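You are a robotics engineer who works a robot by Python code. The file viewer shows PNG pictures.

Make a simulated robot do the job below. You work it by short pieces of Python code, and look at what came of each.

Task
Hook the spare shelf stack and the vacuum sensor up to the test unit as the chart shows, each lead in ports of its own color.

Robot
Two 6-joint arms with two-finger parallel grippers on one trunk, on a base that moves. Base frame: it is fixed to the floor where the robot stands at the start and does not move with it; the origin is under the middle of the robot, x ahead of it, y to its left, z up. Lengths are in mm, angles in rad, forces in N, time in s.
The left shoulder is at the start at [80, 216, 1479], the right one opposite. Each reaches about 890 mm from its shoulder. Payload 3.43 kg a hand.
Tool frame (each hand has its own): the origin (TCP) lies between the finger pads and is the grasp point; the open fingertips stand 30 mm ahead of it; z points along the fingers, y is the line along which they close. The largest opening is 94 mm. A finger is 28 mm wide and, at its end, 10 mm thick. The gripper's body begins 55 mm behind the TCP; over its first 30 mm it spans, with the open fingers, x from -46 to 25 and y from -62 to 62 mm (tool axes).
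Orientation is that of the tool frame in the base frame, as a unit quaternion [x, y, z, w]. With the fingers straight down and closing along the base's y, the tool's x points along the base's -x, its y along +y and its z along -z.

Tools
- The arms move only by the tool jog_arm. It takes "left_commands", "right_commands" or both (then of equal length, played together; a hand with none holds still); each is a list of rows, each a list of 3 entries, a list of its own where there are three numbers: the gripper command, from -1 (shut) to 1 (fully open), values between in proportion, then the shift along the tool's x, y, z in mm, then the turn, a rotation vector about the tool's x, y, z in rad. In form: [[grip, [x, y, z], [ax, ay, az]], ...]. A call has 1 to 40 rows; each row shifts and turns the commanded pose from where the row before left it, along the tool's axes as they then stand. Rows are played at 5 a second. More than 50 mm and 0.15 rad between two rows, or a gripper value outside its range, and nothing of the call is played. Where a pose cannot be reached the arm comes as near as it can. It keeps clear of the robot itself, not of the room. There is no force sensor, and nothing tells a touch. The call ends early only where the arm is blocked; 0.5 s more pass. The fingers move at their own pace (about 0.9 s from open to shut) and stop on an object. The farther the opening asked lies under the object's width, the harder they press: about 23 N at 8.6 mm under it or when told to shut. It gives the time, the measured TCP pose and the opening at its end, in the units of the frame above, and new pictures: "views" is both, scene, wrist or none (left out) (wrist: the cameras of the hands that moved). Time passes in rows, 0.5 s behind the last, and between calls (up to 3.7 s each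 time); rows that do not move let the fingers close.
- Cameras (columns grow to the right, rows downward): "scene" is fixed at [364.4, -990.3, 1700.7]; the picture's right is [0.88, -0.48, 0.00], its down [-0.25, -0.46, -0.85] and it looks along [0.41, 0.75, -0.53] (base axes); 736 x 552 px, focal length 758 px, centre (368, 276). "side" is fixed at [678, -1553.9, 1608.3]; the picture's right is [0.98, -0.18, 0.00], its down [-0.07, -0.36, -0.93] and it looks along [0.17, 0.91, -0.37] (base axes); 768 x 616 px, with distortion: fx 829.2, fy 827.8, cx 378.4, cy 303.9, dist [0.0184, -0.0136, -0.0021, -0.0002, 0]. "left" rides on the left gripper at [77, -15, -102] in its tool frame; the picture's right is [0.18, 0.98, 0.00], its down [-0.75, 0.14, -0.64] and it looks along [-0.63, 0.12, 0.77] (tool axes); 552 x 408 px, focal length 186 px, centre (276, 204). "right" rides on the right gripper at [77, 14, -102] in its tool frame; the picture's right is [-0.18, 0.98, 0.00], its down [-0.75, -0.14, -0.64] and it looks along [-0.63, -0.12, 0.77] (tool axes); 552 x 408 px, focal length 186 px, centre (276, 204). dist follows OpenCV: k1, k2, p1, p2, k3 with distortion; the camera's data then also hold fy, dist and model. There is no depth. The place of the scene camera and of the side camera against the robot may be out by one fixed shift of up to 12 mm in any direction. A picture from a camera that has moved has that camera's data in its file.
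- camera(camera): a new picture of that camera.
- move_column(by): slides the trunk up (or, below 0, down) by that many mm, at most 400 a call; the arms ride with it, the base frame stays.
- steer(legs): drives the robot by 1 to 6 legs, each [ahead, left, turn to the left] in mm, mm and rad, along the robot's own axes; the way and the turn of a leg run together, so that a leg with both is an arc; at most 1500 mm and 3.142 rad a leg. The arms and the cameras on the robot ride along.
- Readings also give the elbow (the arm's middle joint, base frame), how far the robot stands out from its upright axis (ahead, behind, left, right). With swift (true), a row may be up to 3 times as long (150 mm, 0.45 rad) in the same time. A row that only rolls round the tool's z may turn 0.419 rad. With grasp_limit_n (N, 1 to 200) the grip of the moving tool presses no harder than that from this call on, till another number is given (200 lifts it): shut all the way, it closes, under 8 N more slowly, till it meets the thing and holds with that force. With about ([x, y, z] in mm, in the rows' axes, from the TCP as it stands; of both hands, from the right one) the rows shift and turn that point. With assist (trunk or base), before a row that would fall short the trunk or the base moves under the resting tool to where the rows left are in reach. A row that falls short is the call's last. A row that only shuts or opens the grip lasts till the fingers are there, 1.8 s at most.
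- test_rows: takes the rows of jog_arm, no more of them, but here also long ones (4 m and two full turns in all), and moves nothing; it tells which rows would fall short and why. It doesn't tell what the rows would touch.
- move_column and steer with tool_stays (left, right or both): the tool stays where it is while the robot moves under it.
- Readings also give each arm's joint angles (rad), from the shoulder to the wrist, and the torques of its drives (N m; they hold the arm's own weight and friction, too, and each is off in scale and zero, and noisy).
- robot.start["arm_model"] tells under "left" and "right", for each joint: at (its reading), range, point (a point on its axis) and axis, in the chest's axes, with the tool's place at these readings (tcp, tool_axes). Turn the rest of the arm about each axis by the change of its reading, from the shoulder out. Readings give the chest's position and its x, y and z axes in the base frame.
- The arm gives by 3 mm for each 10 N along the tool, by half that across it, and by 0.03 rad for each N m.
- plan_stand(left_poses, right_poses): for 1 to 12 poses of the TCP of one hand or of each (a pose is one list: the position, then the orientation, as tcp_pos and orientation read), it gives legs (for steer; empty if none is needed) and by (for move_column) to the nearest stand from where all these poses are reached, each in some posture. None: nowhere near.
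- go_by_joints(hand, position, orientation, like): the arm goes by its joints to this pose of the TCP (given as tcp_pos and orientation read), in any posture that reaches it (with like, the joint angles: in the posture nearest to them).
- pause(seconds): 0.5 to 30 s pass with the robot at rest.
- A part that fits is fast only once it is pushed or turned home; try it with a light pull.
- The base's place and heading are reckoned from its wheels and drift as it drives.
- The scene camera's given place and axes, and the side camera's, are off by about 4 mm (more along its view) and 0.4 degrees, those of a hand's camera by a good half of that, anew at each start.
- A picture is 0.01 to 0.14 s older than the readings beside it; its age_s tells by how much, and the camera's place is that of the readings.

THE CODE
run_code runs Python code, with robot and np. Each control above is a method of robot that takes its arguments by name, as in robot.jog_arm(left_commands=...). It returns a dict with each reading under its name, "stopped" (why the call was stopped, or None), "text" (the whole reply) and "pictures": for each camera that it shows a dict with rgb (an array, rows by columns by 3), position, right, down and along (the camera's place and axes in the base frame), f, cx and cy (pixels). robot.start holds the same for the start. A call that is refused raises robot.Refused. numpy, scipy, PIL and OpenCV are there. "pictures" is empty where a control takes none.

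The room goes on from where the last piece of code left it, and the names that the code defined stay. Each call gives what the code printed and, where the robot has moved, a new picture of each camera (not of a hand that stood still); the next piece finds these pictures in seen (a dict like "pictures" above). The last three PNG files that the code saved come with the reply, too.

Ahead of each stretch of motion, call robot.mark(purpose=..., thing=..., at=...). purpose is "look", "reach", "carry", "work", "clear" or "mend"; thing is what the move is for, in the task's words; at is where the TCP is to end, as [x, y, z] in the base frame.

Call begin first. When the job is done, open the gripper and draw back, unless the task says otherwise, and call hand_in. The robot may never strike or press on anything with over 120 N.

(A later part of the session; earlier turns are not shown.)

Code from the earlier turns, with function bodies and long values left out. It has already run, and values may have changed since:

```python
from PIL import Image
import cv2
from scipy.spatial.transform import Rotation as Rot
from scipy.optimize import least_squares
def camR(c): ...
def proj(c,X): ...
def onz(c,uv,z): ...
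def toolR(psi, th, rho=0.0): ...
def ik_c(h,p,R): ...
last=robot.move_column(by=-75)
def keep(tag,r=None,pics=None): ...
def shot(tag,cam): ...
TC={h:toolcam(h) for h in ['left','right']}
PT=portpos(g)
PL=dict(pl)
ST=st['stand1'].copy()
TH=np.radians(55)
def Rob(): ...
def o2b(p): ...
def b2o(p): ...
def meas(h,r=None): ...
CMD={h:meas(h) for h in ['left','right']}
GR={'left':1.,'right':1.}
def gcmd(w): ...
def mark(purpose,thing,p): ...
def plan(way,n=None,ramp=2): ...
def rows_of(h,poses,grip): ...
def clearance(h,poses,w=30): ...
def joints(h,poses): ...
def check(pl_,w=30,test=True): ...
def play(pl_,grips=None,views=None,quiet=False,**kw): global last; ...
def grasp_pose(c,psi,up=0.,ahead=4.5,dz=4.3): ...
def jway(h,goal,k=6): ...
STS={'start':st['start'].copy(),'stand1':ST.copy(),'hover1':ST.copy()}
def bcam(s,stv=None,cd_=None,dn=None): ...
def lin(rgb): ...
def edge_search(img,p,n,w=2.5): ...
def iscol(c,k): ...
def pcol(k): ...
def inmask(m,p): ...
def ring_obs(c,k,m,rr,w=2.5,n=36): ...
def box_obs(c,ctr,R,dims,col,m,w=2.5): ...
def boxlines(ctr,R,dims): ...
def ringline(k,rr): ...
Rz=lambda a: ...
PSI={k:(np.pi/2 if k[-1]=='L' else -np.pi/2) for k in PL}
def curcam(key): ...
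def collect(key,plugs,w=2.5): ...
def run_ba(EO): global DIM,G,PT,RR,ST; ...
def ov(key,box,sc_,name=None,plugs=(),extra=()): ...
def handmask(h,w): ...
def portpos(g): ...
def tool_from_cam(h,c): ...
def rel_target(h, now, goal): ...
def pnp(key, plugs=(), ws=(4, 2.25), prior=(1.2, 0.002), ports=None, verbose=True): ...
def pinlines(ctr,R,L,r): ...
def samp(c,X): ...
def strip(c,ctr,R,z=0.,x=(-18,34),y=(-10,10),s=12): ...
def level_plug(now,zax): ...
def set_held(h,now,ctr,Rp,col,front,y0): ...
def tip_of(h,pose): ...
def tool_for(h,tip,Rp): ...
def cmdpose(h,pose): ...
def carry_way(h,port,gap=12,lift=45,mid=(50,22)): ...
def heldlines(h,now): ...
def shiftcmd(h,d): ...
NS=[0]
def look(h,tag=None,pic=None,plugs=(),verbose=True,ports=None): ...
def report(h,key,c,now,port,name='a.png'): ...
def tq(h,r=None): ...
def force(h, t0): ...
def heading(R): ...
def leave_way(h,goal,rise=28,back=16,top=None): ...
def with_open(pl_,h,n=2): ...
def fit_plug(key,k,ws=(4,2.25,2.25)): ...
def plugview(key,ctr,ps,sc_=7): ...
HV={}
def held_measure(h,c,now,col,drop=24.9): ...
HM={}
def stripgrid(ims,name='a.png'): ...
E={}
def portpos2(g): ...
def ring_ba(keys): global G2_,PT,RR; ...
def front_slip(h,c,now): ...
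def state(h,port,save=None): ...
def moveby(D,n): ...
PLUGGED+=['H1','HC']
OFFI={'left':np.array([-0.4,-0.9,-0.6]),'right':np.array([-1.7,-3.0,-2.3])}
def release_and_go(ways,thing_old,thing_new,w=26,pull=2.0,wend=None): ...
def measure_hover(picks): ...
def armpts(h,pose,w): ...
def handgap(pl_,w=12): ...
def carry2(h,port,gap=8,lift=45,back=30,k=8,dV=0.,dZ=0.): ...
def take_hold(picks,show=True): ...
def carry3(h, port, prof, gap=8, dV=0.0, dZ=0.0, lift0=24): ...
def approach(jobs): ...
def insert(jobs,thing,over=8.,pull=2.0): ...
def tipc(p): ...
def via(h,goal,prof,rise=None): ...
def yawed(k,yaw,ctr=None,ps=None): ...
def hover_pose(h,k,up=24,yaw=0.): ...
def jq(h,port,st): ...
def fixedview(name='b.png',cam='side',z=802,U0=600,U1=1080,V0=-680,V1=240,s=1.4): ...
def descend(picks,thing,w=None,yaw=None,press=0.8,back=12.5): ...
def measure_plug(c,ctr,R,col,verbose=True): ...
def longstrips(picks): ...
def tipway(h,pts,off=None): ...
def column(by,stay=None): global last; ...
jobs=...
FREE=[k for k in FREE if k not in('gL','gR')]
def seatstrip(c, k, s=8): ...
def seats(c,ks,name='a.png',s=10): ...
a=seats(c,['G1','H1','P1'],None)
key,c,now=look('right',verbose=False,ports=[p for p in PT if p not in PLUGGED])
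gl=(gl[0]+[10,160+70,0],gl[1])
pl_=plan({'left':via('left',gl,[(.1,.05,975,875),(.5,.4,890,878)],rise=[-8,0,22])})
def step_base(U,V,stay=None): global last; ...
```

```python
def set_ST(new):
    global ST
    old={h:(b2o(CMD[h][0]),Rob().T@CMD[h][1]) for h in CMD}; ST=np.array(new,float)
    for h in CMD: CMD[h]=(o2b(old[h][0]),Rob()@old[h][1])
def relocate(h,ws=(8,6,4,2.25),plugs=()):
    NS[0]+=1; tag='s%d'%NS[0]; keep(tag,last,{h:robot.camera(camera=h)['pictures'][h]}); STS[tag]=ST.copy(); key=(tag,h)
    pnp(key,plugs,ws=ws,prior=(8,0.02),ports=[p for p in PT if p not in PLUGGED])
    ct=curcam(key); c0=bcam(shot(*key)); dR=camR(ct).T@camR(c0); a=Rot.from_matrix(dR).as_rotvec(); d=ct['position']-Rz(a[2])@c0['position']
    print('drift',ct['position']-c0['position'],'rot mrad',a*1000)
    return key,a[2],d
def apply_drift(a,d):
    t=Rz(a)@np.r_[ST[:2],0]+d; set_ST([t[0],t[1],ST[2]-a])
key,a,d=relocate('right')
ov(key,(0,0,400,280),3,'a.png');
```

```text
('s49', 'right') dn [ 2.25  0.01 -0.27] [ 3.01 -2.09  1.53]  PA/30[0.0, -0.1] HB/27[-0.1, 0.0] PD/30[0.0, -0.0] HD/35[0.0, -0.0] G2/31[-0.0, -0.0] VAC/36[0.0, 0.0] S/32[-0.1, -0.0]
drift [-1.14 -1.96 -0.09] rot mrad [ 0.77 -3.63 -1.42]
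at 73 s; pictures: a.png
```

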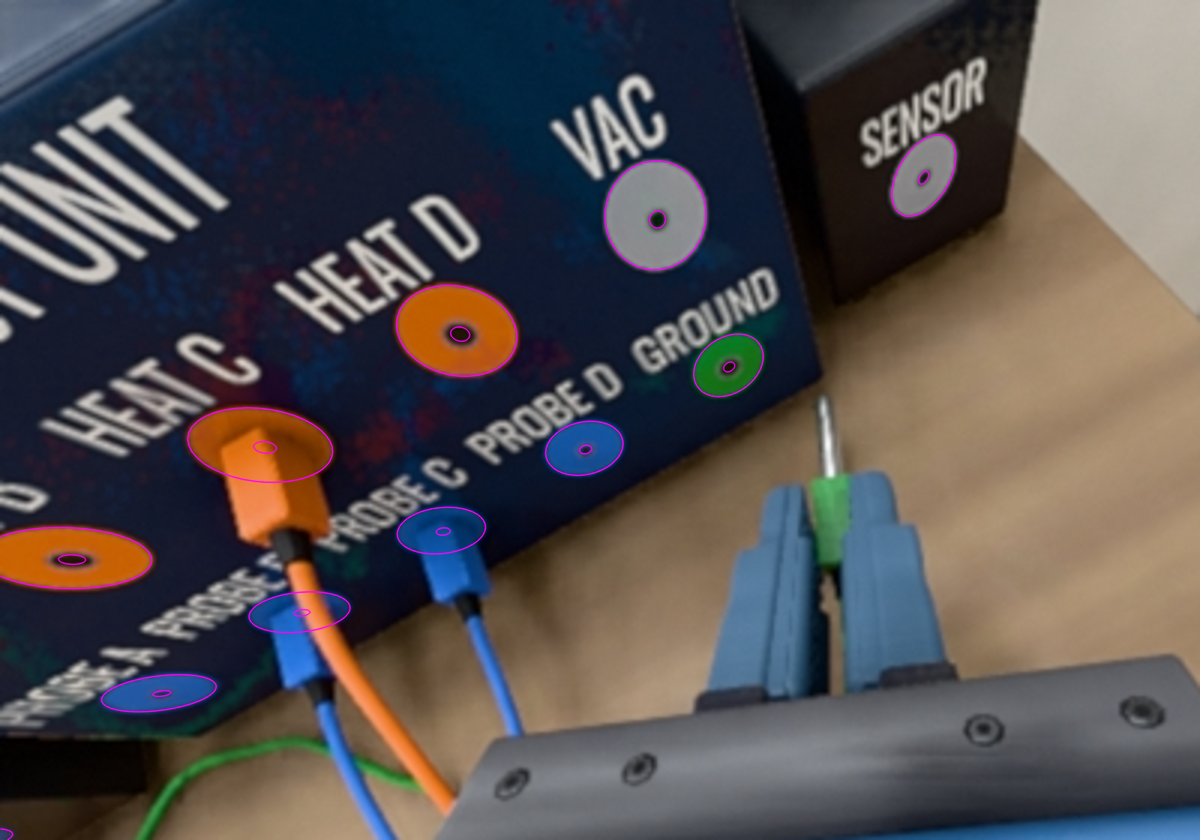

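```python
gl=hover_pose('left','sL',up=26)
pl_=plan({'right':tipway('right',[(1013,-497,836,-6),(*(PT['G2']-[7,0,0]),0)]),'left':[gl]},n=6); check(pl_,12,False); print(handgap(pl_,26))
mark('carry','green ground lead to GROUND of the test unit',pl_['right'][-1][0]); play(pl_)
jobs={'right':'G2'}; approach(jobs); measure_hover({'left':'sL'})
```

```text
right 6 rows j4 min 1.30 j6 -0.92..-0.54 j7 end -2.33 {}
left 6 rows j4 min 1.23 j6 -1.70..-1.61 j7 end -1.16 {}
(np.float64(77.4), 4)
right t 74.8 tcp [ 958.66 -489.58  861.1 ] err [ 0.02  0.41 -0.92] rot err mrad [ 2.79  3.2  -4.92] w 10.8 q [-0.37  0.02  1.34 -0.66 -0.54 -2.31] tq [-0.05 10.58  7.42 -0.45  0.62  0.11] cz 1446.4
left t 74.8 tcp [ 803.45 -148.38  852.8 ] err [-3.41 -1.17 -1.03] rot err mrad [4.54 2.22 4.8 ] w 26.0 q [-0.38  0.08  1.23 -0.89 -1.71 -1.15] tq [-1.49  8.79  5.21 -1.16 -0.52  0.06] cz 1446.4
right G2 tip-port [-6.66 -2.52 -0.25] true-cmd [-1.36 -5.46 -2.56] rot [ 3. -0. -2.] rings ['PA', 'HA', 'HB', 'PD', 'HD', 'G2', 'VAC', 'S'] own ring residual px [-0.05 -0.05]
no features
left rings 0 true-cmd [-4.26 -0.6  -2.1 ] read-cmd [-3.41 -1.17 -1.03]
sL n 32 moved [-1.17  1.94  0.  ] dpsi 1.0
at 75 s; pictures: scene, right, left, side, b.png, a.png
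```

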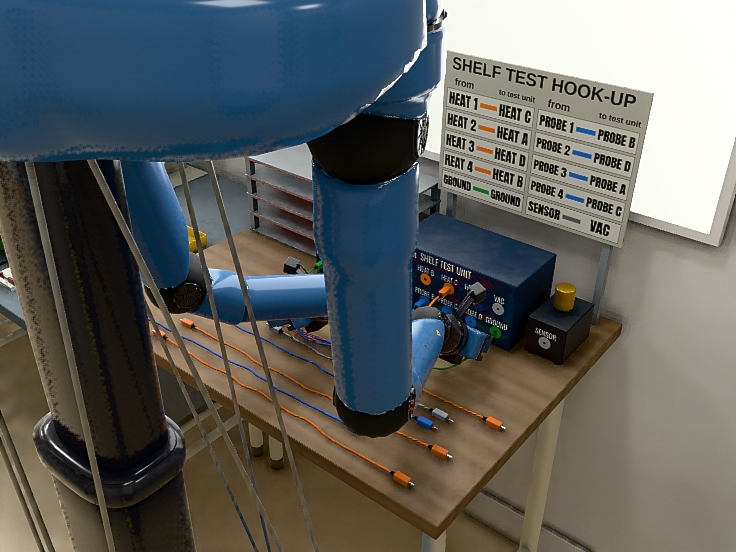

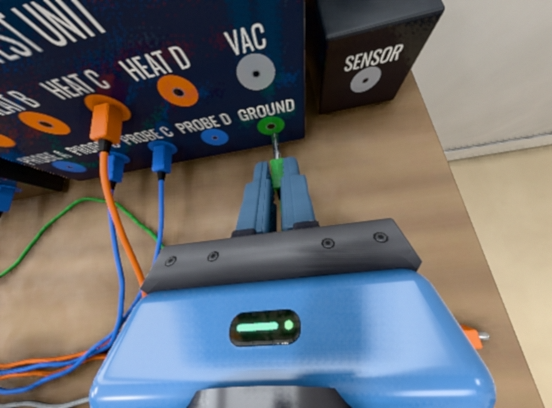

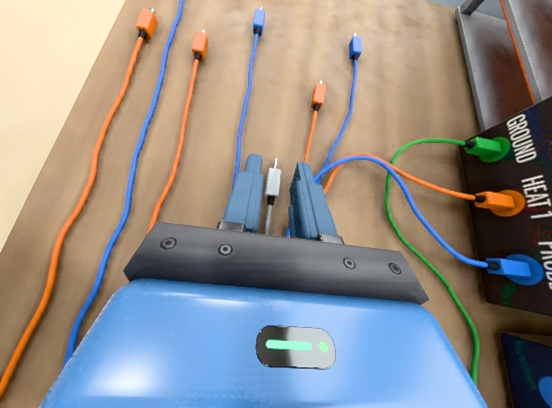

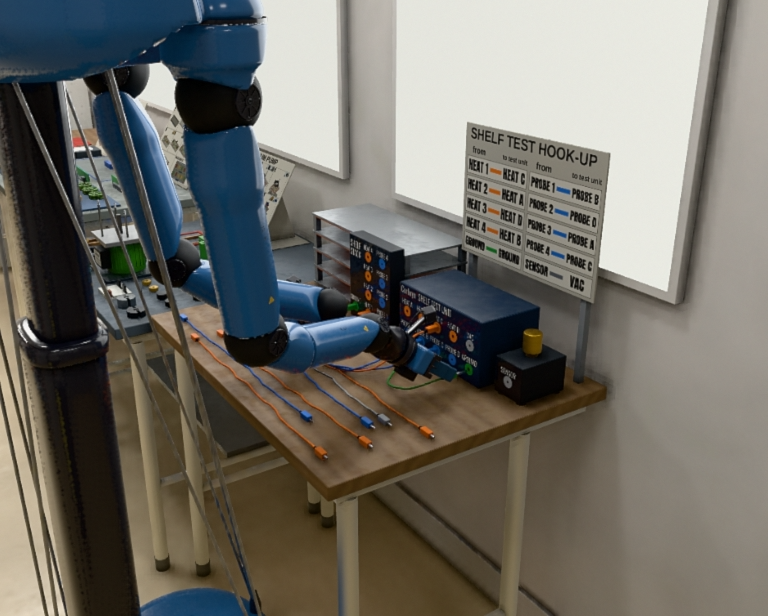

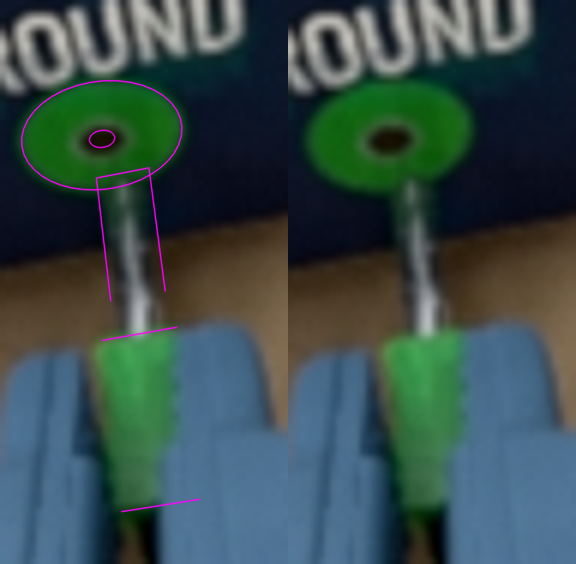

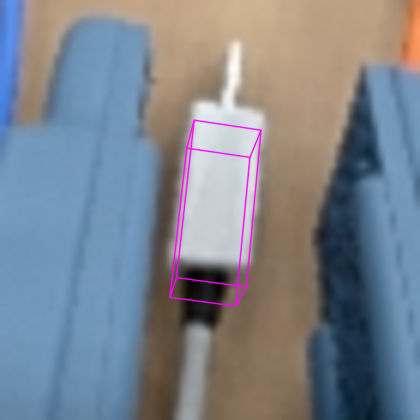

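```python
ok=insert(jobs,'green ground lead into GROUND of the test unit')
def fit_plug(key,k,ws=(6,4,2.25,2.25),start=None):
    c=curcam(key); h=key[1]; m=handmask(h,shot(*key)['r'][h+'_width']) if h in TC else None; ctr=PL[k].copy() if start is None else np.array(start); ps=PSI[k]; dim=np.array([26.3,10.8,11.1])
    o,ed=measure_plug(c,ctr,Rz(ps),k[0],False)
    if np.isfinite(ed['front']): ctr=ctr+Rz(ps)[:,0]*(ed['front']-13.15)
    c0=ctr.copy()
    for w in ws:
        o=box_obs(c,ctr,Rz(ps),dim,k[0],m,w)
        if len(o)<8: print(k,'few edges',len(o)); continue
        u,q,n=[np.array(v) for v in zip(*o)]
        f=lambda x:np.r_[((proj(c,np.r_[x[:2],ctr[2]]+(u*dim)@Rz(x[2]).T)-q)*n).sum(1)/0.4,(x[:2]-c0[:2])/5,(x[2]-PSI[k])/0.06]
        x=least_squares(f,np.r_[ctr[:2],ps],x_scale=[1,1,.03],loss='soft_l1').x; ctr=np.r_[x[:2],ctr[2]]; ps=x[2]
    print(k,'n',len(o),'moved',ctr-PL[k],'dpsi %.1f'%np.degrees(ps-PSI[k])); return ctr,ps
key,now,_,_=HV['left']; ctr,ps=fit_plug(key,'sL'); HV['left']=(key,now,ctr,ps); Image.fromarray(plugview(key,ctr,ps)).save('b.png')
```

```text
entered?
  right G2 tip-port [ 3.07 -0.1  -0.05]  true-cmd [-3.83 -5.58 -2.72]  F [ 4. -0. -3.] rear -13.1
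pressed
  right G2 tip-port [30.62 -0.28  0.16]  true-cmd [-9.55 -5.79 -1.87]  F [21.  0. -7.] rear -13.3
pulled
  right G2 tip-port [30.61 -0.41  0.26]  true-cmd [ 0.61 -5.81 -2.35]  F [ 5.  3. -5.] rear -13.4
OK
sL n 39 moved [-1.24  6.7   0.  ] dpsi 0.2
at 78 s; pictures: scene, right, side, a.png, b.png
```

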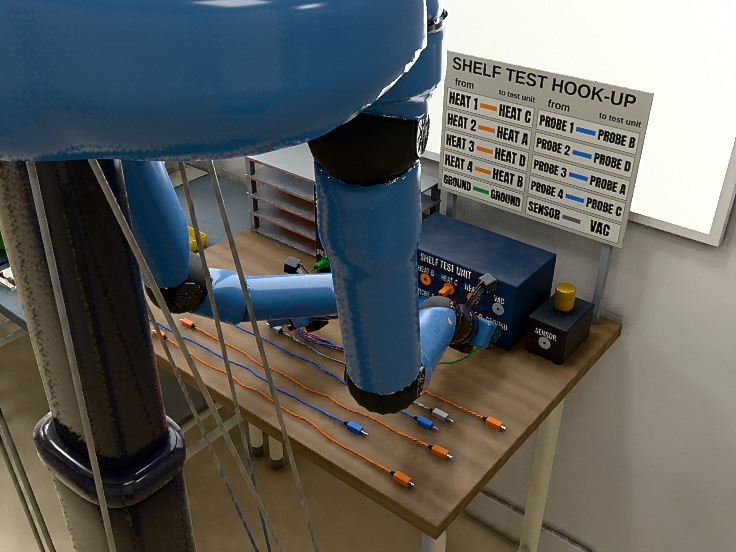

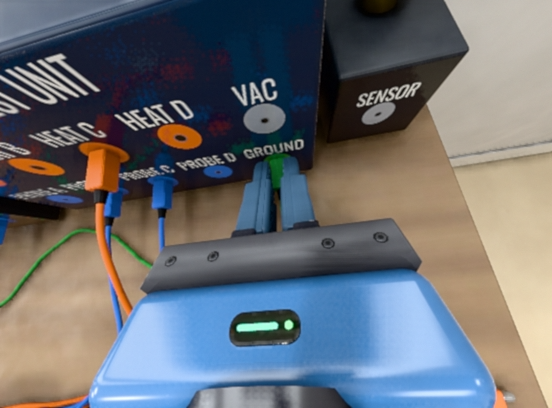

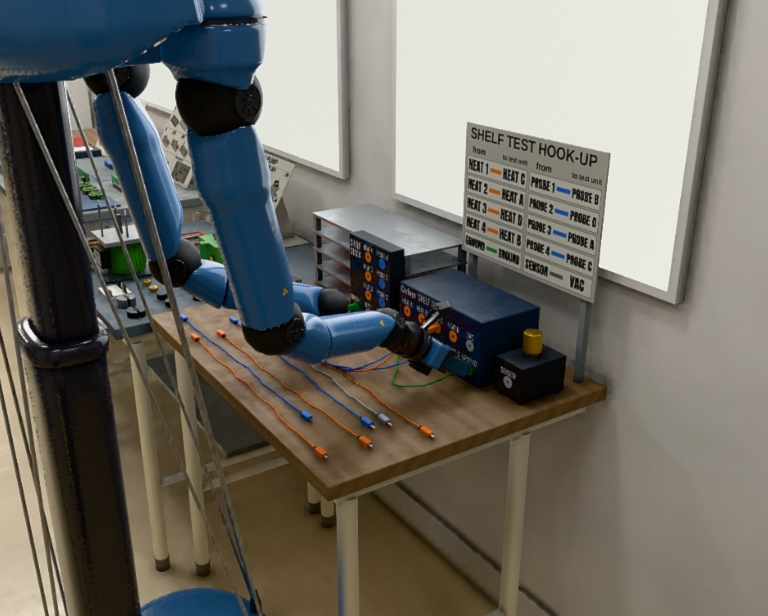

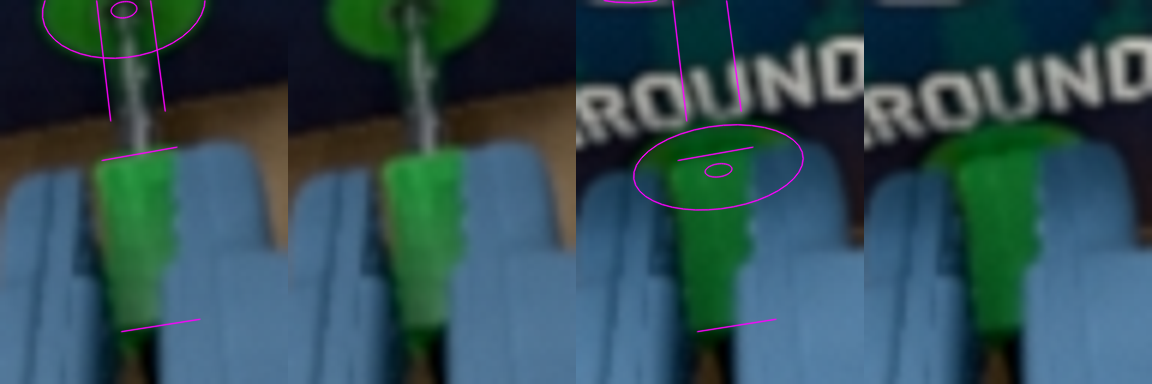

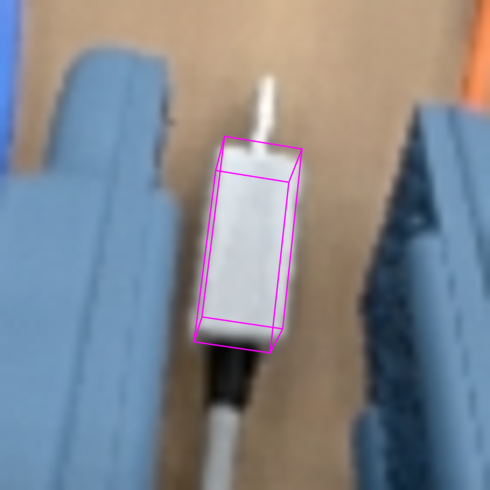

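```python
Rw=toolR(np.radians(-30),TH); gw=(np.array([960,-715,895.])-30*Rw[:,2],Rw)
release_and_go({'right':lambda:via('right',gw,[(.2,.15,995,885)],rise=[-8,0,24])},'green ground lead in GROUND of the test unit','grey sensor lead, right plug')
picks={'left':'sL'}
descend(picks,'grey sensor lead, left plug',w=21); take_hold(picks)
```

```text
right 9 rows j4 min 1.30 j6 -0.75..-0.55 j7 end -2.30 {('fing', 'unit'): (12.7, 0), ('fing', 'G2'): (6.4, 0)}
right t 81.7 tcp [ 937.4 -702.8  909.9] err [-1.31 -0.08 -2.31] rot err mrad [ 0.58  4.11 -3.53] w 25.7 q [ 0.01 -0.09  1.61 -0.66 -0.75 -2.3 ] tq [ 0.84  8.32  7.8  -0.45  0.69  0.05] cz 1446.2
left front 11.7 move [  0.94   5.1  -24.42]
left 5 rows j4 min 1.11 j6 -1.67..-1.63 j7 end -1.10 {('fing', 'table'): (3.9, 4)}
left t 83.3 tcp [ 803.88 -142.29  829.5 ] err [-3.92 -0.18  0.08] rot err mrad [5.63 1.64 4.83] w 11.1 q [-0.36  0.11  1.11 -0.88 -1.63 -1.09] tq [-1.27  8.76  5.2  -1.22 -0.29  0.11] cz 1446.2
no features
left rings 0 z 827.66 read z 829.5 tilt 54.92 drop 25.8
pin y [-0.8 -0.8 -0.9 -1.  -0.9 -0.8 -0.8 -0.8 -0.8] front 13.50
at 83 s; pictures: scene, right, left, side, a.png
```

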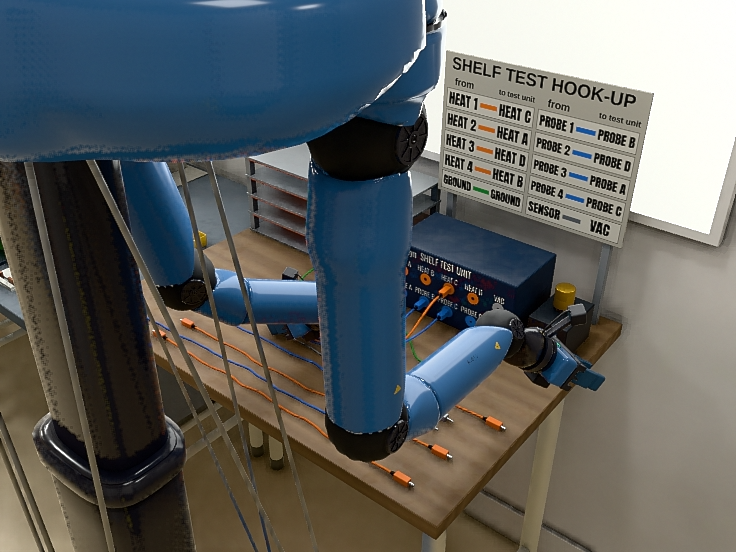

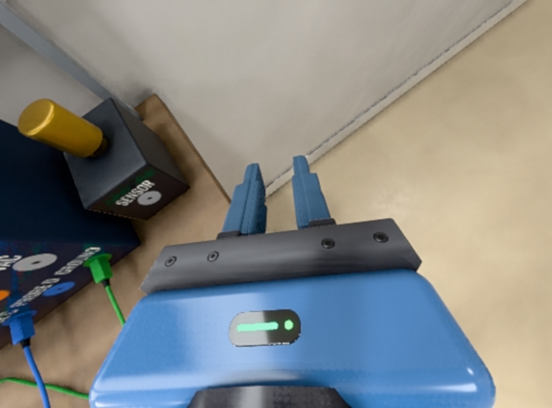

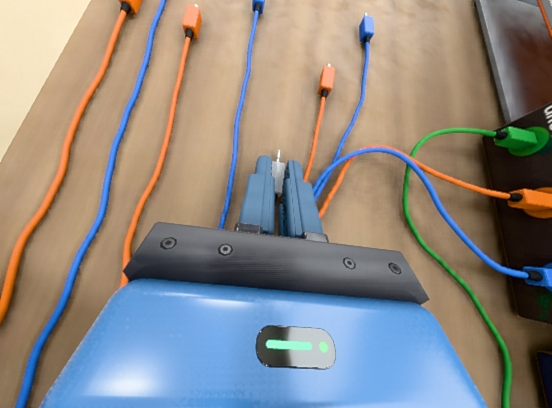

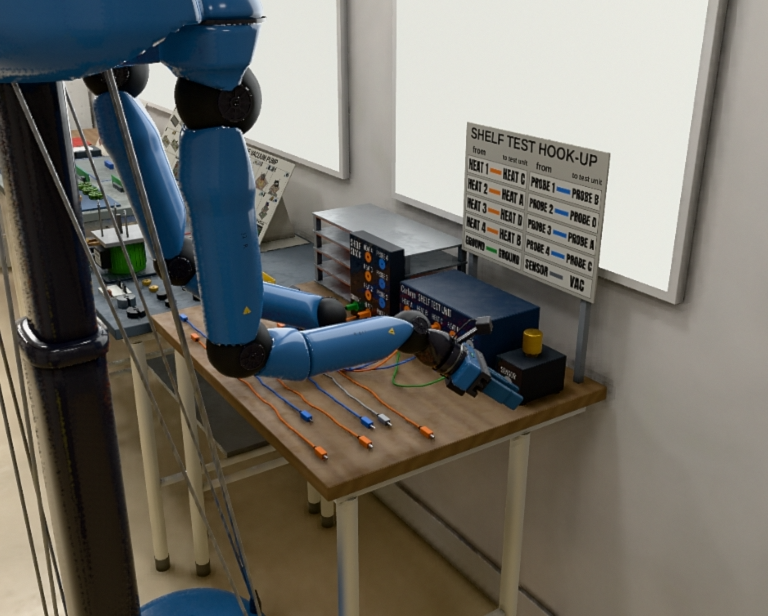

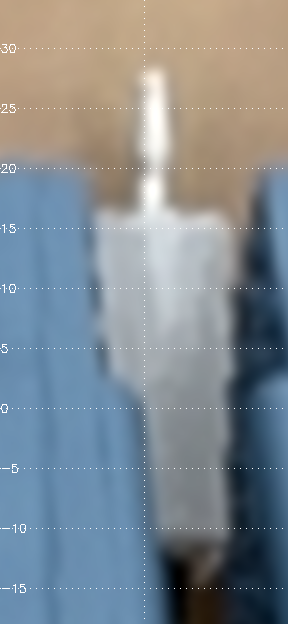

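```python
now,ctr,Rp,o,ed,key=HM['left']; set_held('left',now,ctr+[0,0,-0.2],Rp,'s',ed['front'],-0.7)
OFFI['left']=np.array([-1.5,-3.5,-0.3]); OFFI['right']=np.array([-1.4,-5.3,-2.4])
t0=tip_of('left',CMD['left'])[0]
pl_=plan({'left':tipway('left',[(t0[0]-2,t0[1]-8,832,89),(835,-160,880,66),(885,-285,915,40),(940,-425,915,14),(995,-491,893,0),(*(PT['VAC']-[8,0,0]),0)])}); check(pl_,11,False); print(handgap(pl_,26))
t=robot.test_rows(left_commands=rows_of('left',pl_['left'],-1))['text']; print(t)
if 'fall short' not in t:
    mark('carry','grey sensor lead to VAC',pl_['left'][-1][0]); play(pl_)
    jobs={'left':'VAC'}; approach(jobs)
```

```text
left 16 rows j4 min 1.11 j6 -1.69..-0.80 j7 end -2.03 {('fing', 'table'): (19.8, 0), ('fing', 'unit'): (24.9, 15)}
(np.float64(34.4), 13)
every row is in reach
left t 87.0 tcp [ 976.46 -490.67  911.1 ] err [-2.09 -1.82 -3.82] rot err mrad [-0.95  3.11  0.64] w 11.0 q [-0.74  0.32  1.1  -0.84 -0.8  -2.02] tq [-1.39 12.94  6.88 -1.07  0.55  0.13] cz 1446.2
left VAC tip-port [-10.07  -1.91  -3.29] true-cmd [-3.5  -5.44 -3.44] rot [ 2.  3. -0.] rings ['PA', 'HB', 'PD', 'HD', 'VAC', 'S'] own ring residual px [-0.03  0.02]
at 87 s; pictures: scene, left, side, b.png
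```

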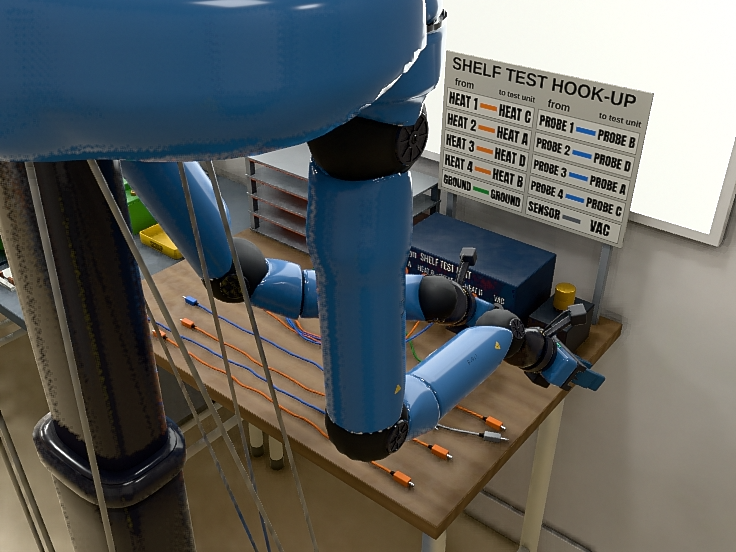

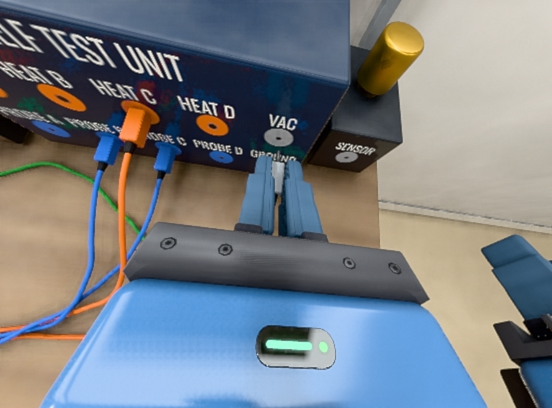

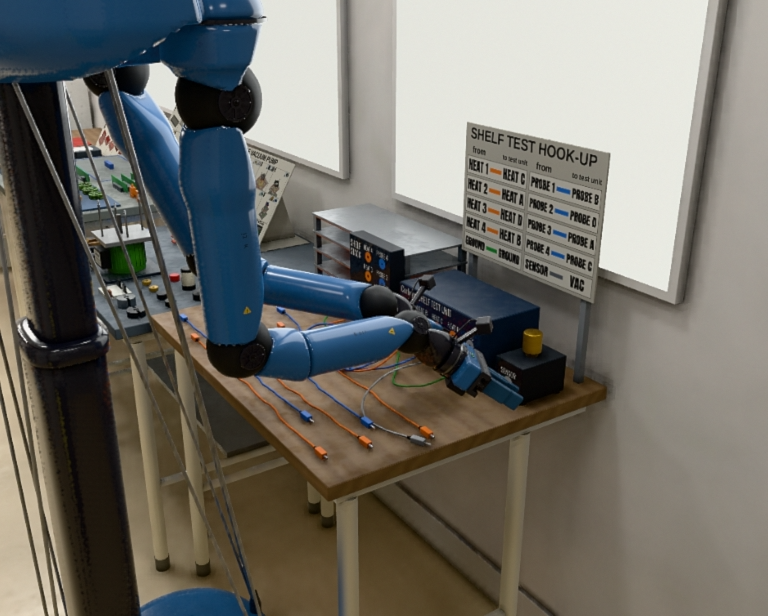

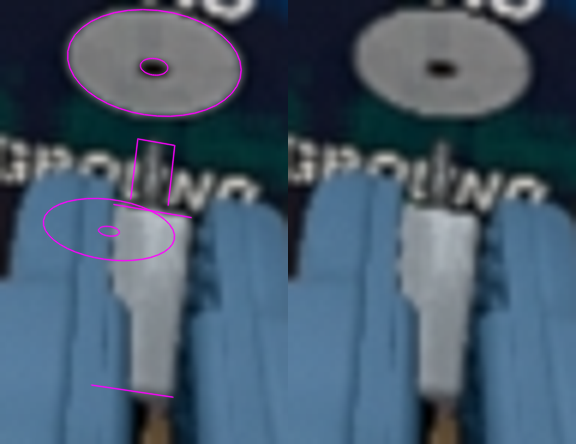

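```python
def nudge(jobs,thing,gap=2.5):
    mark('work',thing,CMD[list(jobs)[-1]][0]+[20,0,0])
    play({h:[shiftcmd(h,[max(0,-E[h][0]-gap),-E[h][1],-E[h][2]])] for h in jobs},quiet=True); approach(jobs)
nudge(jobs,'grey sensor lead into VAC')
if all(np.abs(E[h][1:]).max()<1.3 for h in jobs): ok=insert(jobs,'grey sensor lead into VAC')
```

```text
left VAC tip-port [-2.32  0.95  0.49] true-cmd [-3.29 -4.58 -2.9 ] rot [2. 4. 2.] rings ['PA', 'HA', 'HB', 'PD', 'HD', 'VAC', 'S'] own ring residual px [ 0.03 -0.01]
entered?
  left VAC tip-port [ 3.76 -0.3   0.31]  true-cmd [-5.13 -4.84 -2.78]  F [ 2.  0. -2.] rear -13.8
pressed
  left VAC tip-port [13.68 -0.19  0.11]  true-cmd [-11.46  -4.83  -2.5 ]  F [15. -2. -4.] rear -14.3
pulled
  left VAC tip-port [13.65 -0.34  0.08]  true-cmd [-1.37 -5.06 -2.89]  F [ 2. -1. -1.] rear -14.4
OK
at 90 s; pictures: scene, left, side, b.png, a.png
```

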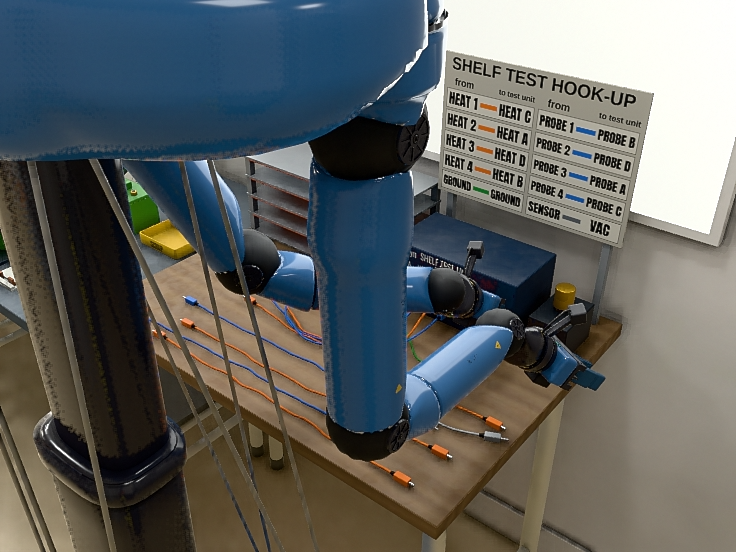

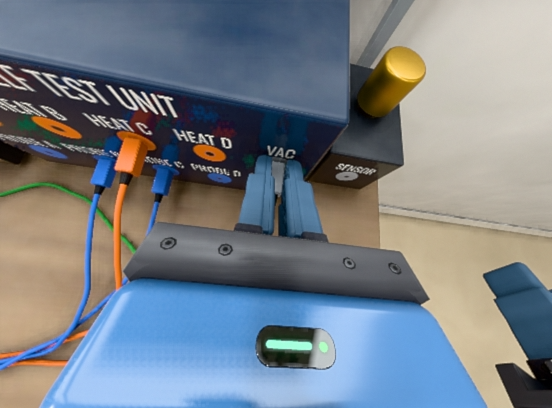

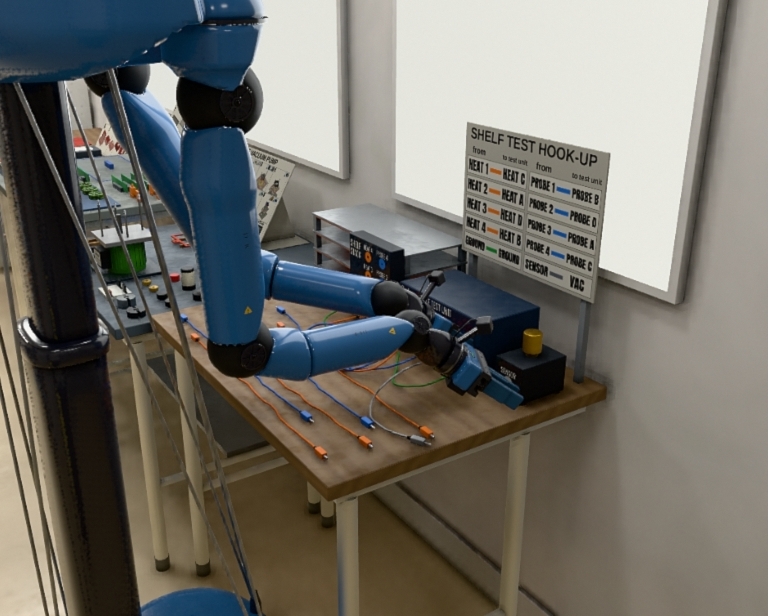

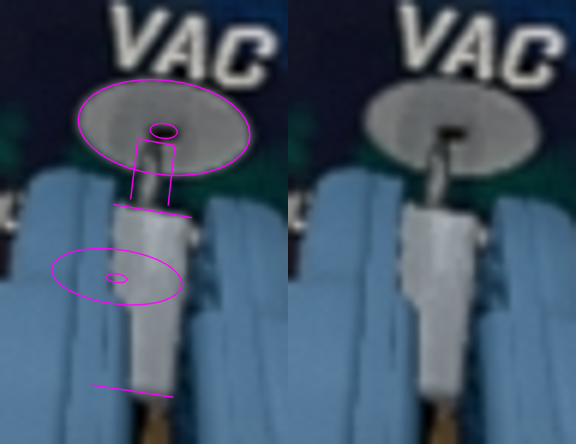

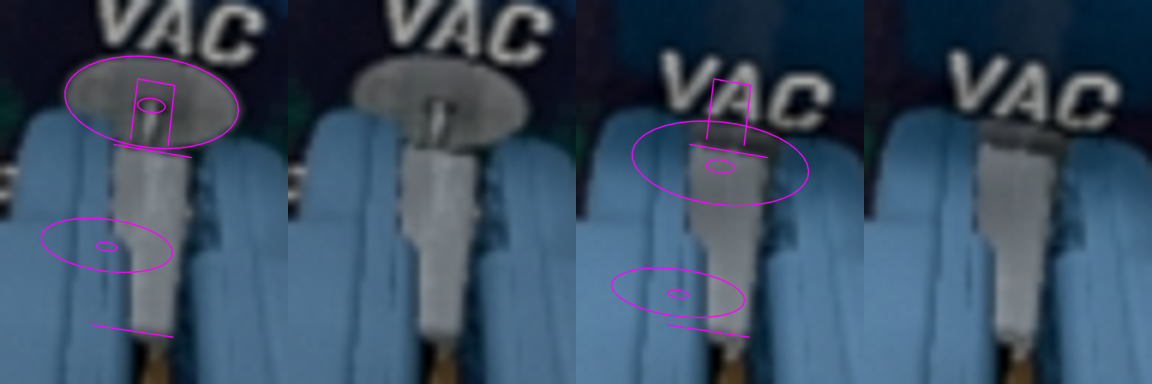

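```python
FREE=[k for k in FREE if k!='sL']
def fixedshot(cam):
    NS[0]+=1; tag='s%d'%NS[0]; keep(tag,last,{cam:robot.camera(camera=cam)['pictures'][cam]}); STS[tag]=STS['start'].copy(); return (tag,cam)
ks=fixedshot('scene'); c=curcam(ks)
print(onz(c,(492,436.5),802.85),onz(c,(505,440),802.85),onz(c,(480,434),802.85))
p0=onz(c,(492,436.5),802.85); PL['sR']=p0; d=onz(c,(505,439.5),802.85)-onz(c,(480,434),802.85); PSI['sR']=np.arctan2(d[1],d[0])
ctr,ps=fit_plug(ks,'sR',ws=(2.5,2.25)); print(ctr,np.degrees(ps)); PL['sR'],PSI['sR']=ctr,ps
ov(ks,(420,390,530,470),10,'a.png',['sR','o2R','o3R']);
```

```text
[ 813.96 -623.03  802.85] [ 820.56 -644.07  802.85] [ 806.31 -604.34  802.85]
sR n 12 moved [-0.45 -1.27  0.  ] dpsi 3.1
[ 813.51 -624.3   802.85] -65.6098035454172
at 90 s; pictures: a.png
```

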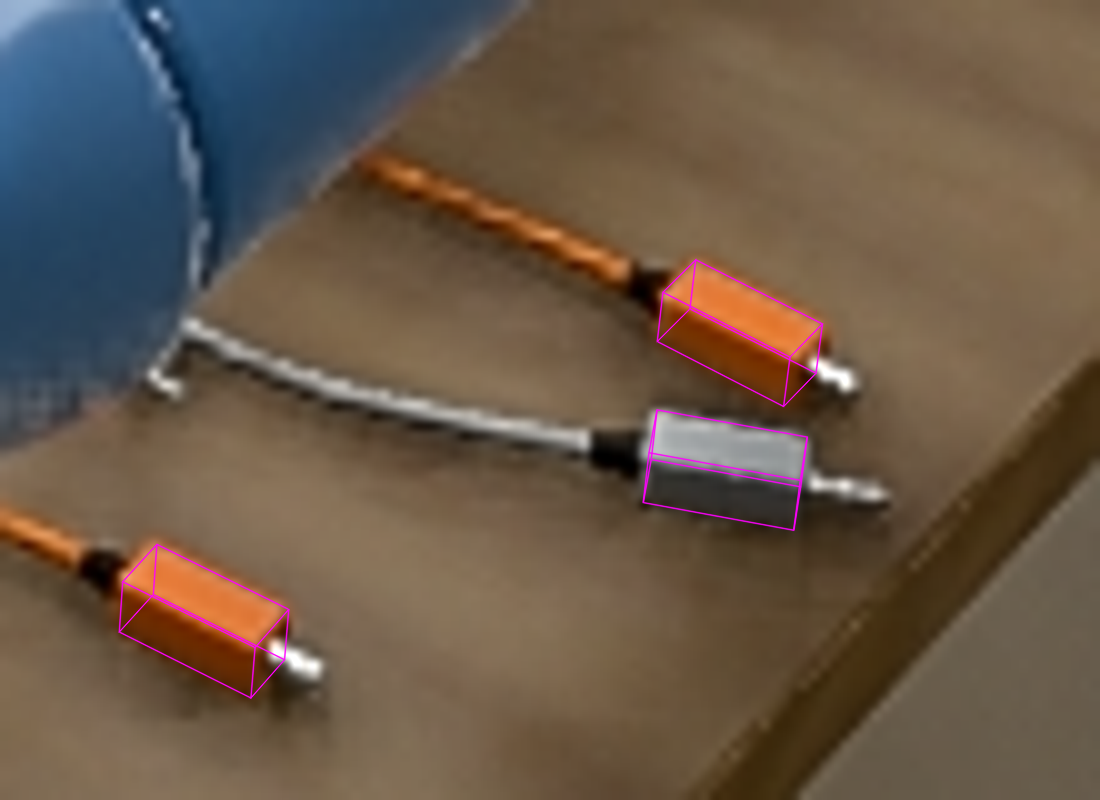

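```python
def jqp(h,k,st,yaw=0):
    p,R=grasp_pose(PL[k],PSI[k]+yaw,ahead=1,dz=7.7); Rc=Rob()@np.array(last['chest axes']).T; q=ik_c(h,Rc.T@(p-st),Rc.T@R); return None if q is None else q[[2,4]].round(2).tolist()
for st_ in [(390,-275,1446),(390,-275,1480),(390,-265,1446)]:
    st_=np.array(st_,float); print(st_,{p:jq('left',p,st_) for p in ['P2','P4','H2','H4']},{p:jq('right',p,st_) for p in ['PD','HD','PA']})
    print('   ',{k:jqp('left' if k[-1]=='L' else 'right',k,st_) for k in FREE if k!='sR'})
SHIFT=np.array([0,135.,0])
OFFP={'left':np.array([-3.5,-5.5,-1.0]),'right':np.array([-1.7,-3.5,-2.3])}
gl=hover_pose('left','b3L',up=50); gl=(gl[0]-SHIFT,gl[1]); gr=hover_pose('right','sR',up=25)
def wr_way():
    p,R=CMD['right']; return [((p+gr[0])/2+[0,-25,12],toolR((heading(R)+heading(gr[1]))/2,TH)),gr]
ways={'left':lambda:via('left',gl,[(.06,.08,985,935),(.45,.5,900,925),(.8,.85,810,890)],rise=[-8,0,24]),'right':wr_way}
pl_=plan({h:f() for h,f in ways.items()}); check(pl_,26,False); print(handgap(pl_,26))
```

```text
[ 390. -275. 1446.] {'P2': [1.41, -0.61, -2.55], 'P4': [1.73, -0.89, -2.73], 'H2': [1.46, -0.56, -2.83], 'H4': [1.78, -0.85, -2.93]} {'PD': [1.28, -0.4, -2.78], 'HD': [1.5, -0.58, -2.88], 'PA': [1.03, -0.59, -2.01]}
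    {'b1L': [0.64, -1.44], 'o2L': [0.93, -1.6], 'o2R': [1.05, -1.51], 'b3L': [1.31, -1.52], 'b3R': [1.21, -1.75], 'o3L': [1.41, -1.72], 'o3R': [1.41, -1.65], 'b4R': [1.29, -1.96], 'o4R': [1.54, -1.82], 'b4L': [1.54, -1.25], 'o4L': [1.55, -1.73]}
[ 390. -275. 1480.] {'P2': [1.27, -0.51, -2.44], 'P4': [1.63, -0.79, -2.68], 'H2': [1.32, -0.45, -2.76], 'H4': [1.68, -0.75, -2.9]} {'PD': [1.1, -0.28, -2.64], 'HD': [1.37, -0.47, -2.82], 'PA': [0.81, -0.5, -1.76]}
    {'b1L': None, 'o2L': [0.64, -1.48], 'o2R': [0.81, -1.42], 'b3L': [1.13, -1.45], 'b3R': [1.02, -1.66], 'o3L': [1.24, -1.64], 'o3R': [1.24, -1.57], 'b4R': [1.11, -1.86], 'o4R': [1.38, -1.74], 'b4L': [1.38, -1.19], 'o4L': [1.39, -1.65]}
[ 390. -265. 1446.] {'P2': [1.4, -0.62, -2.51], 'P4': [1.72, -0.9, -2.7], 'H2': [1.46, -0.56, -2.78], 'H4': [1.77, -0.86, -2.89]} {'PD': [1.28, -0.4, -2.84], 'HD': [1.5, -0.57, -2.93], 'PA': [1.06, -0.58, -2.04]}
    {'b1L': [0.63, -1.45], 'o2L': [0.91, -1.61], 'o2R': [1.05, -1.5], 'b3L': [1.31, -1.55], 'b3R': [1.23, -1.73], 'o3L': [1.4, -1.74], 'o3R': [1.42, -1.62], 'b4R': [1.31, -1.95], 'o4R': [1.55, -1.79], 'b4L': [1.54, -1.29], 'o4L': [1.54, -1.76]}
left 17 rows j4 min 1.14 j6 -1.61..-0.82 j7 end -1.36 {('fing', 'unit'): (7.1, 0), ('fing', 'VAC'): (9.1, 0)}
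right 17 rows j4 min 1.40 j6 -1.57..-0.77 j7 end -1.29 {}
(np.float64(34.3), 1)
at 90 s; pictures: none, as the robot has not moved
```

```python
def release_and_go(ways,thing_old,thing_new,w=26,pull=2.0,wend=None):
    rel=[h for h in ways if GR[h]<-0.95]
    if rel:
        mark('clear',thing_old,CMD[rel[-1]][0]+[-16,0,28])
        play({h:[shiftcmd(h,[pull*0.5,0,0])] for h in rel},{h:gcmd(w) for h in rel},quiet=True)
    pl_=plan({h:f() for h,f in ways.items()}); check(pl_,w,False)
    h=list(ways)[-1]; mark('reach',thing_new,pl_[h][-1][0]); n=len(pl_[h]); wend=wend or {}
    play(pl_,{h:[GR[h]]*(n//2)+[gcmd(wend[h]) if h in wend else GR[h]]*(n-n//2) for h in ways})
release_and_go(ways,'grey sensor lead in VAC','grey sensor lead, right plug',wend={'right':20})
measure_hover({'right':'sR'})
```

```text
left 17 rows j4 min 1.13 j6 -1.61..-0.81 j7 end -1.36 {('fing', 'unit'): (6.1, 0), ('fing', 'VAC'): (9.1, 0)}
right 17 rows j4 min 1.40 j6 -1.57..-0.77 j7 end -1.29 {}
left t 95.0 tcp [759.5  -67.76 878.6 ] err [-5.31 -1.96  0.07] rot err mrad [ 5.34 -0.57  0.61] w 26.0 q [-0.17 -0.11  1.52 -0.95 -1.61 -1.35] tq [-1.69  6.43  5.6  -1.3  -0.35  0.11] cz 1445.7
right t 95.0 tcp [ 803.85 -599.09  852.6 ] err [-1.63  0.24 -2.36] rot err mrad [ 0.89 -0.99  1.51] w 20.0 q [-0.57 -0.06  1.39 -0.94 -1.56 -1.28] tq [ 0.65  8.24  6.21 -0.8  -0.21  0.06] cz 1445.7
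right rings 2 true-cmd [-2.46 -2.83 -2.58] read-cmd [-1.63  0.24 -2.36]
sR n 36 moved [ 1.31 -0.67  0.  ] dpsi 0.2
at 95 s; pictures: scene, right, left, side, a.png
```

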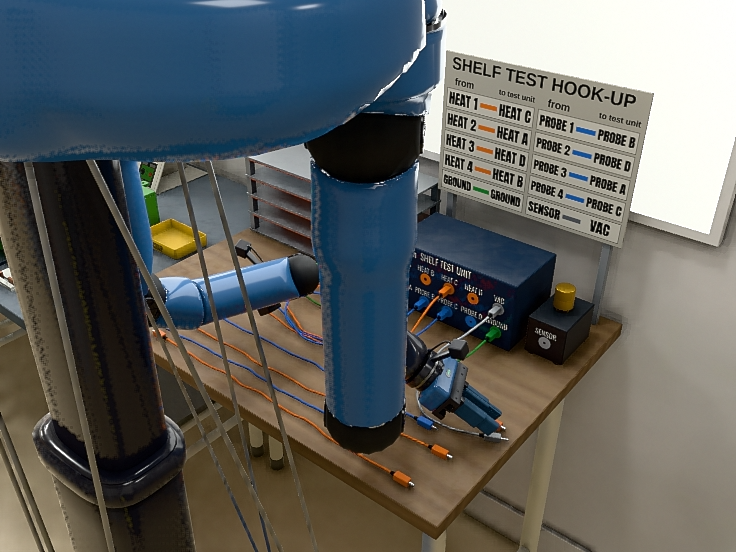

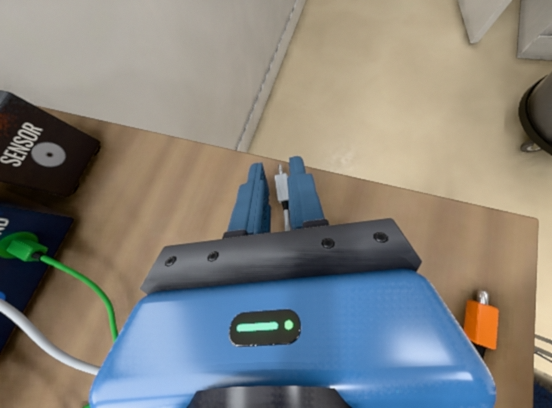

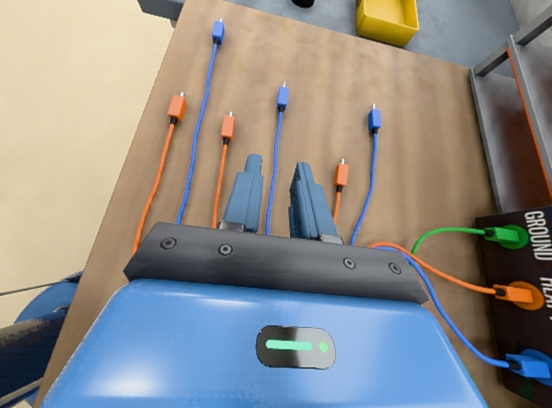

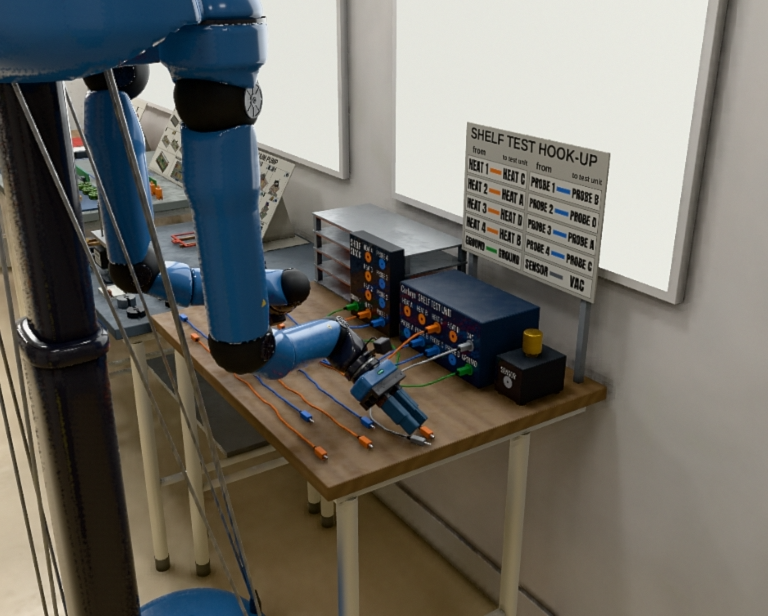

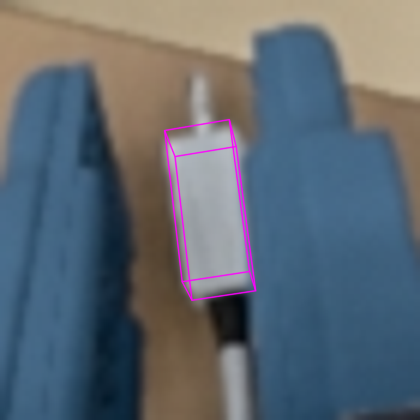

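```python
picks={'right':'sR'}
descend(picks,'grey sensor lead, right plug',press=1.3); take_hold(picks)
```

```text
right front 11.5 move [  1.17   0.44 -25.93]
right 5 rows j4 min 1.28 j6 -1.55..-1.52 j7 end -1.22 {('fing', 'table'): (3.6, 4)}
right t 96.7 tcp [ 806.52 -598.88  828.5 ] err [-0.13  0.   -0.53] rot err mrad [ 1.54 -1.08 -0.8 ] w 11.0 q [-0.57 -0.02  1.27 -0.94 -1.51 -1.21] tq [ 1.09  7.11  5.15 -0.5   0.04  0.1 ] cz 1445.7
right rings 1 z 827.56 read z 828.5 tilt 54.92 drop 24.9
pin y [0.9 1.  1.  0.8 0.8 0.7 0.6 0.6 0.6] front 14.90
at 97 s; pictures: scene, right, side, a.png
```

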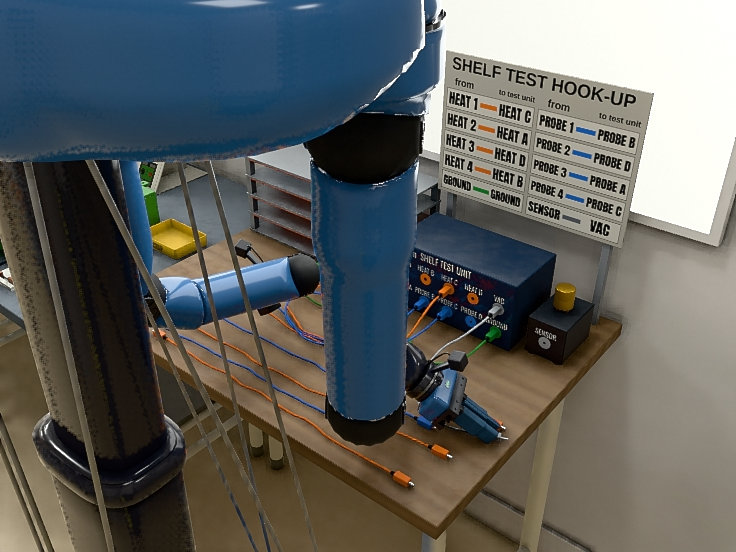

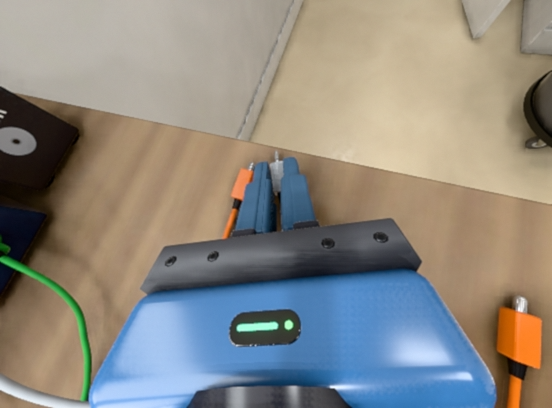

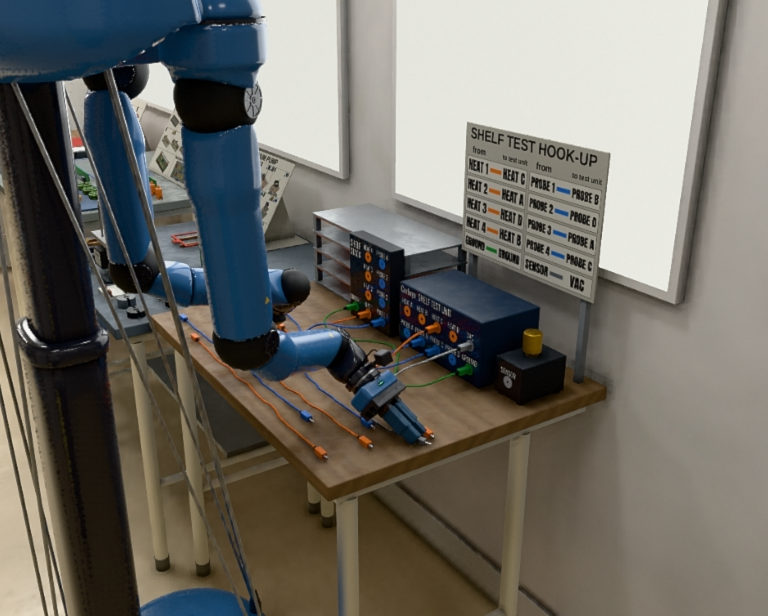

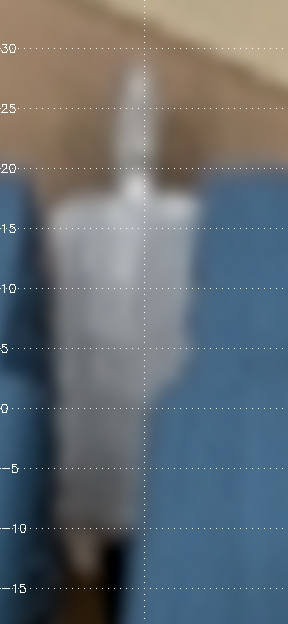

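```python
def settle(pl_,n=1):
    for h in pl_: pl_[h]=pl_[h]+[pl_[h][-1]]*n
    return pl_
t0=tip_of('right',CMD['right'])[0]+OFFI['right']
pl_=settle(plan({'right':tipway('right',[(t0[0]+2,t0[1],832,-64),(885,-630,872,-42),(965,-600,866,-15),(1025,-585,841,0),(*(PT['S']-[7,0,0]),0)])})); check(pl_,11,False)
t=robot.test_rows(right_commands=rows_of('right',pl_['right'],-1))['text']; print(t)
if 'fall short' not in t:
    mark('carry','grey sensor lead to SENSOR',pl_['right'][-1][0]); play(pl_)
    jobs={'right':'S'}; approach(jobs)
```

```text
right 13 rows j4 min 1.27 j6 -1.54..-0.41 j7 end -2.85 {('fing', 'table'): (20.4, 0)}
every row is in reach
right t 99.5 tcp [1003.91 -578.93  860.3 ] err [-0.67  0.55 -3.37] rot err mrad [ 1.7   2.64 -0.2 ] w 11.0 q [-0.09  0.08  1.26 -0.25 -0.4  -2.84] tq [ 0.04 11.87  6.89 -0.14  1.07  0.09] cz 1445.4
right S tip-port [-7.69  0.02 -1.18] true-cmd [-2.01 -5.28 -3.43] rot [-0.  3.  0.] rings ['HD', 'S'] own ring residual px [-0.67 -0.18]
at 100 s; pictures: scene, right, side, b.png
```

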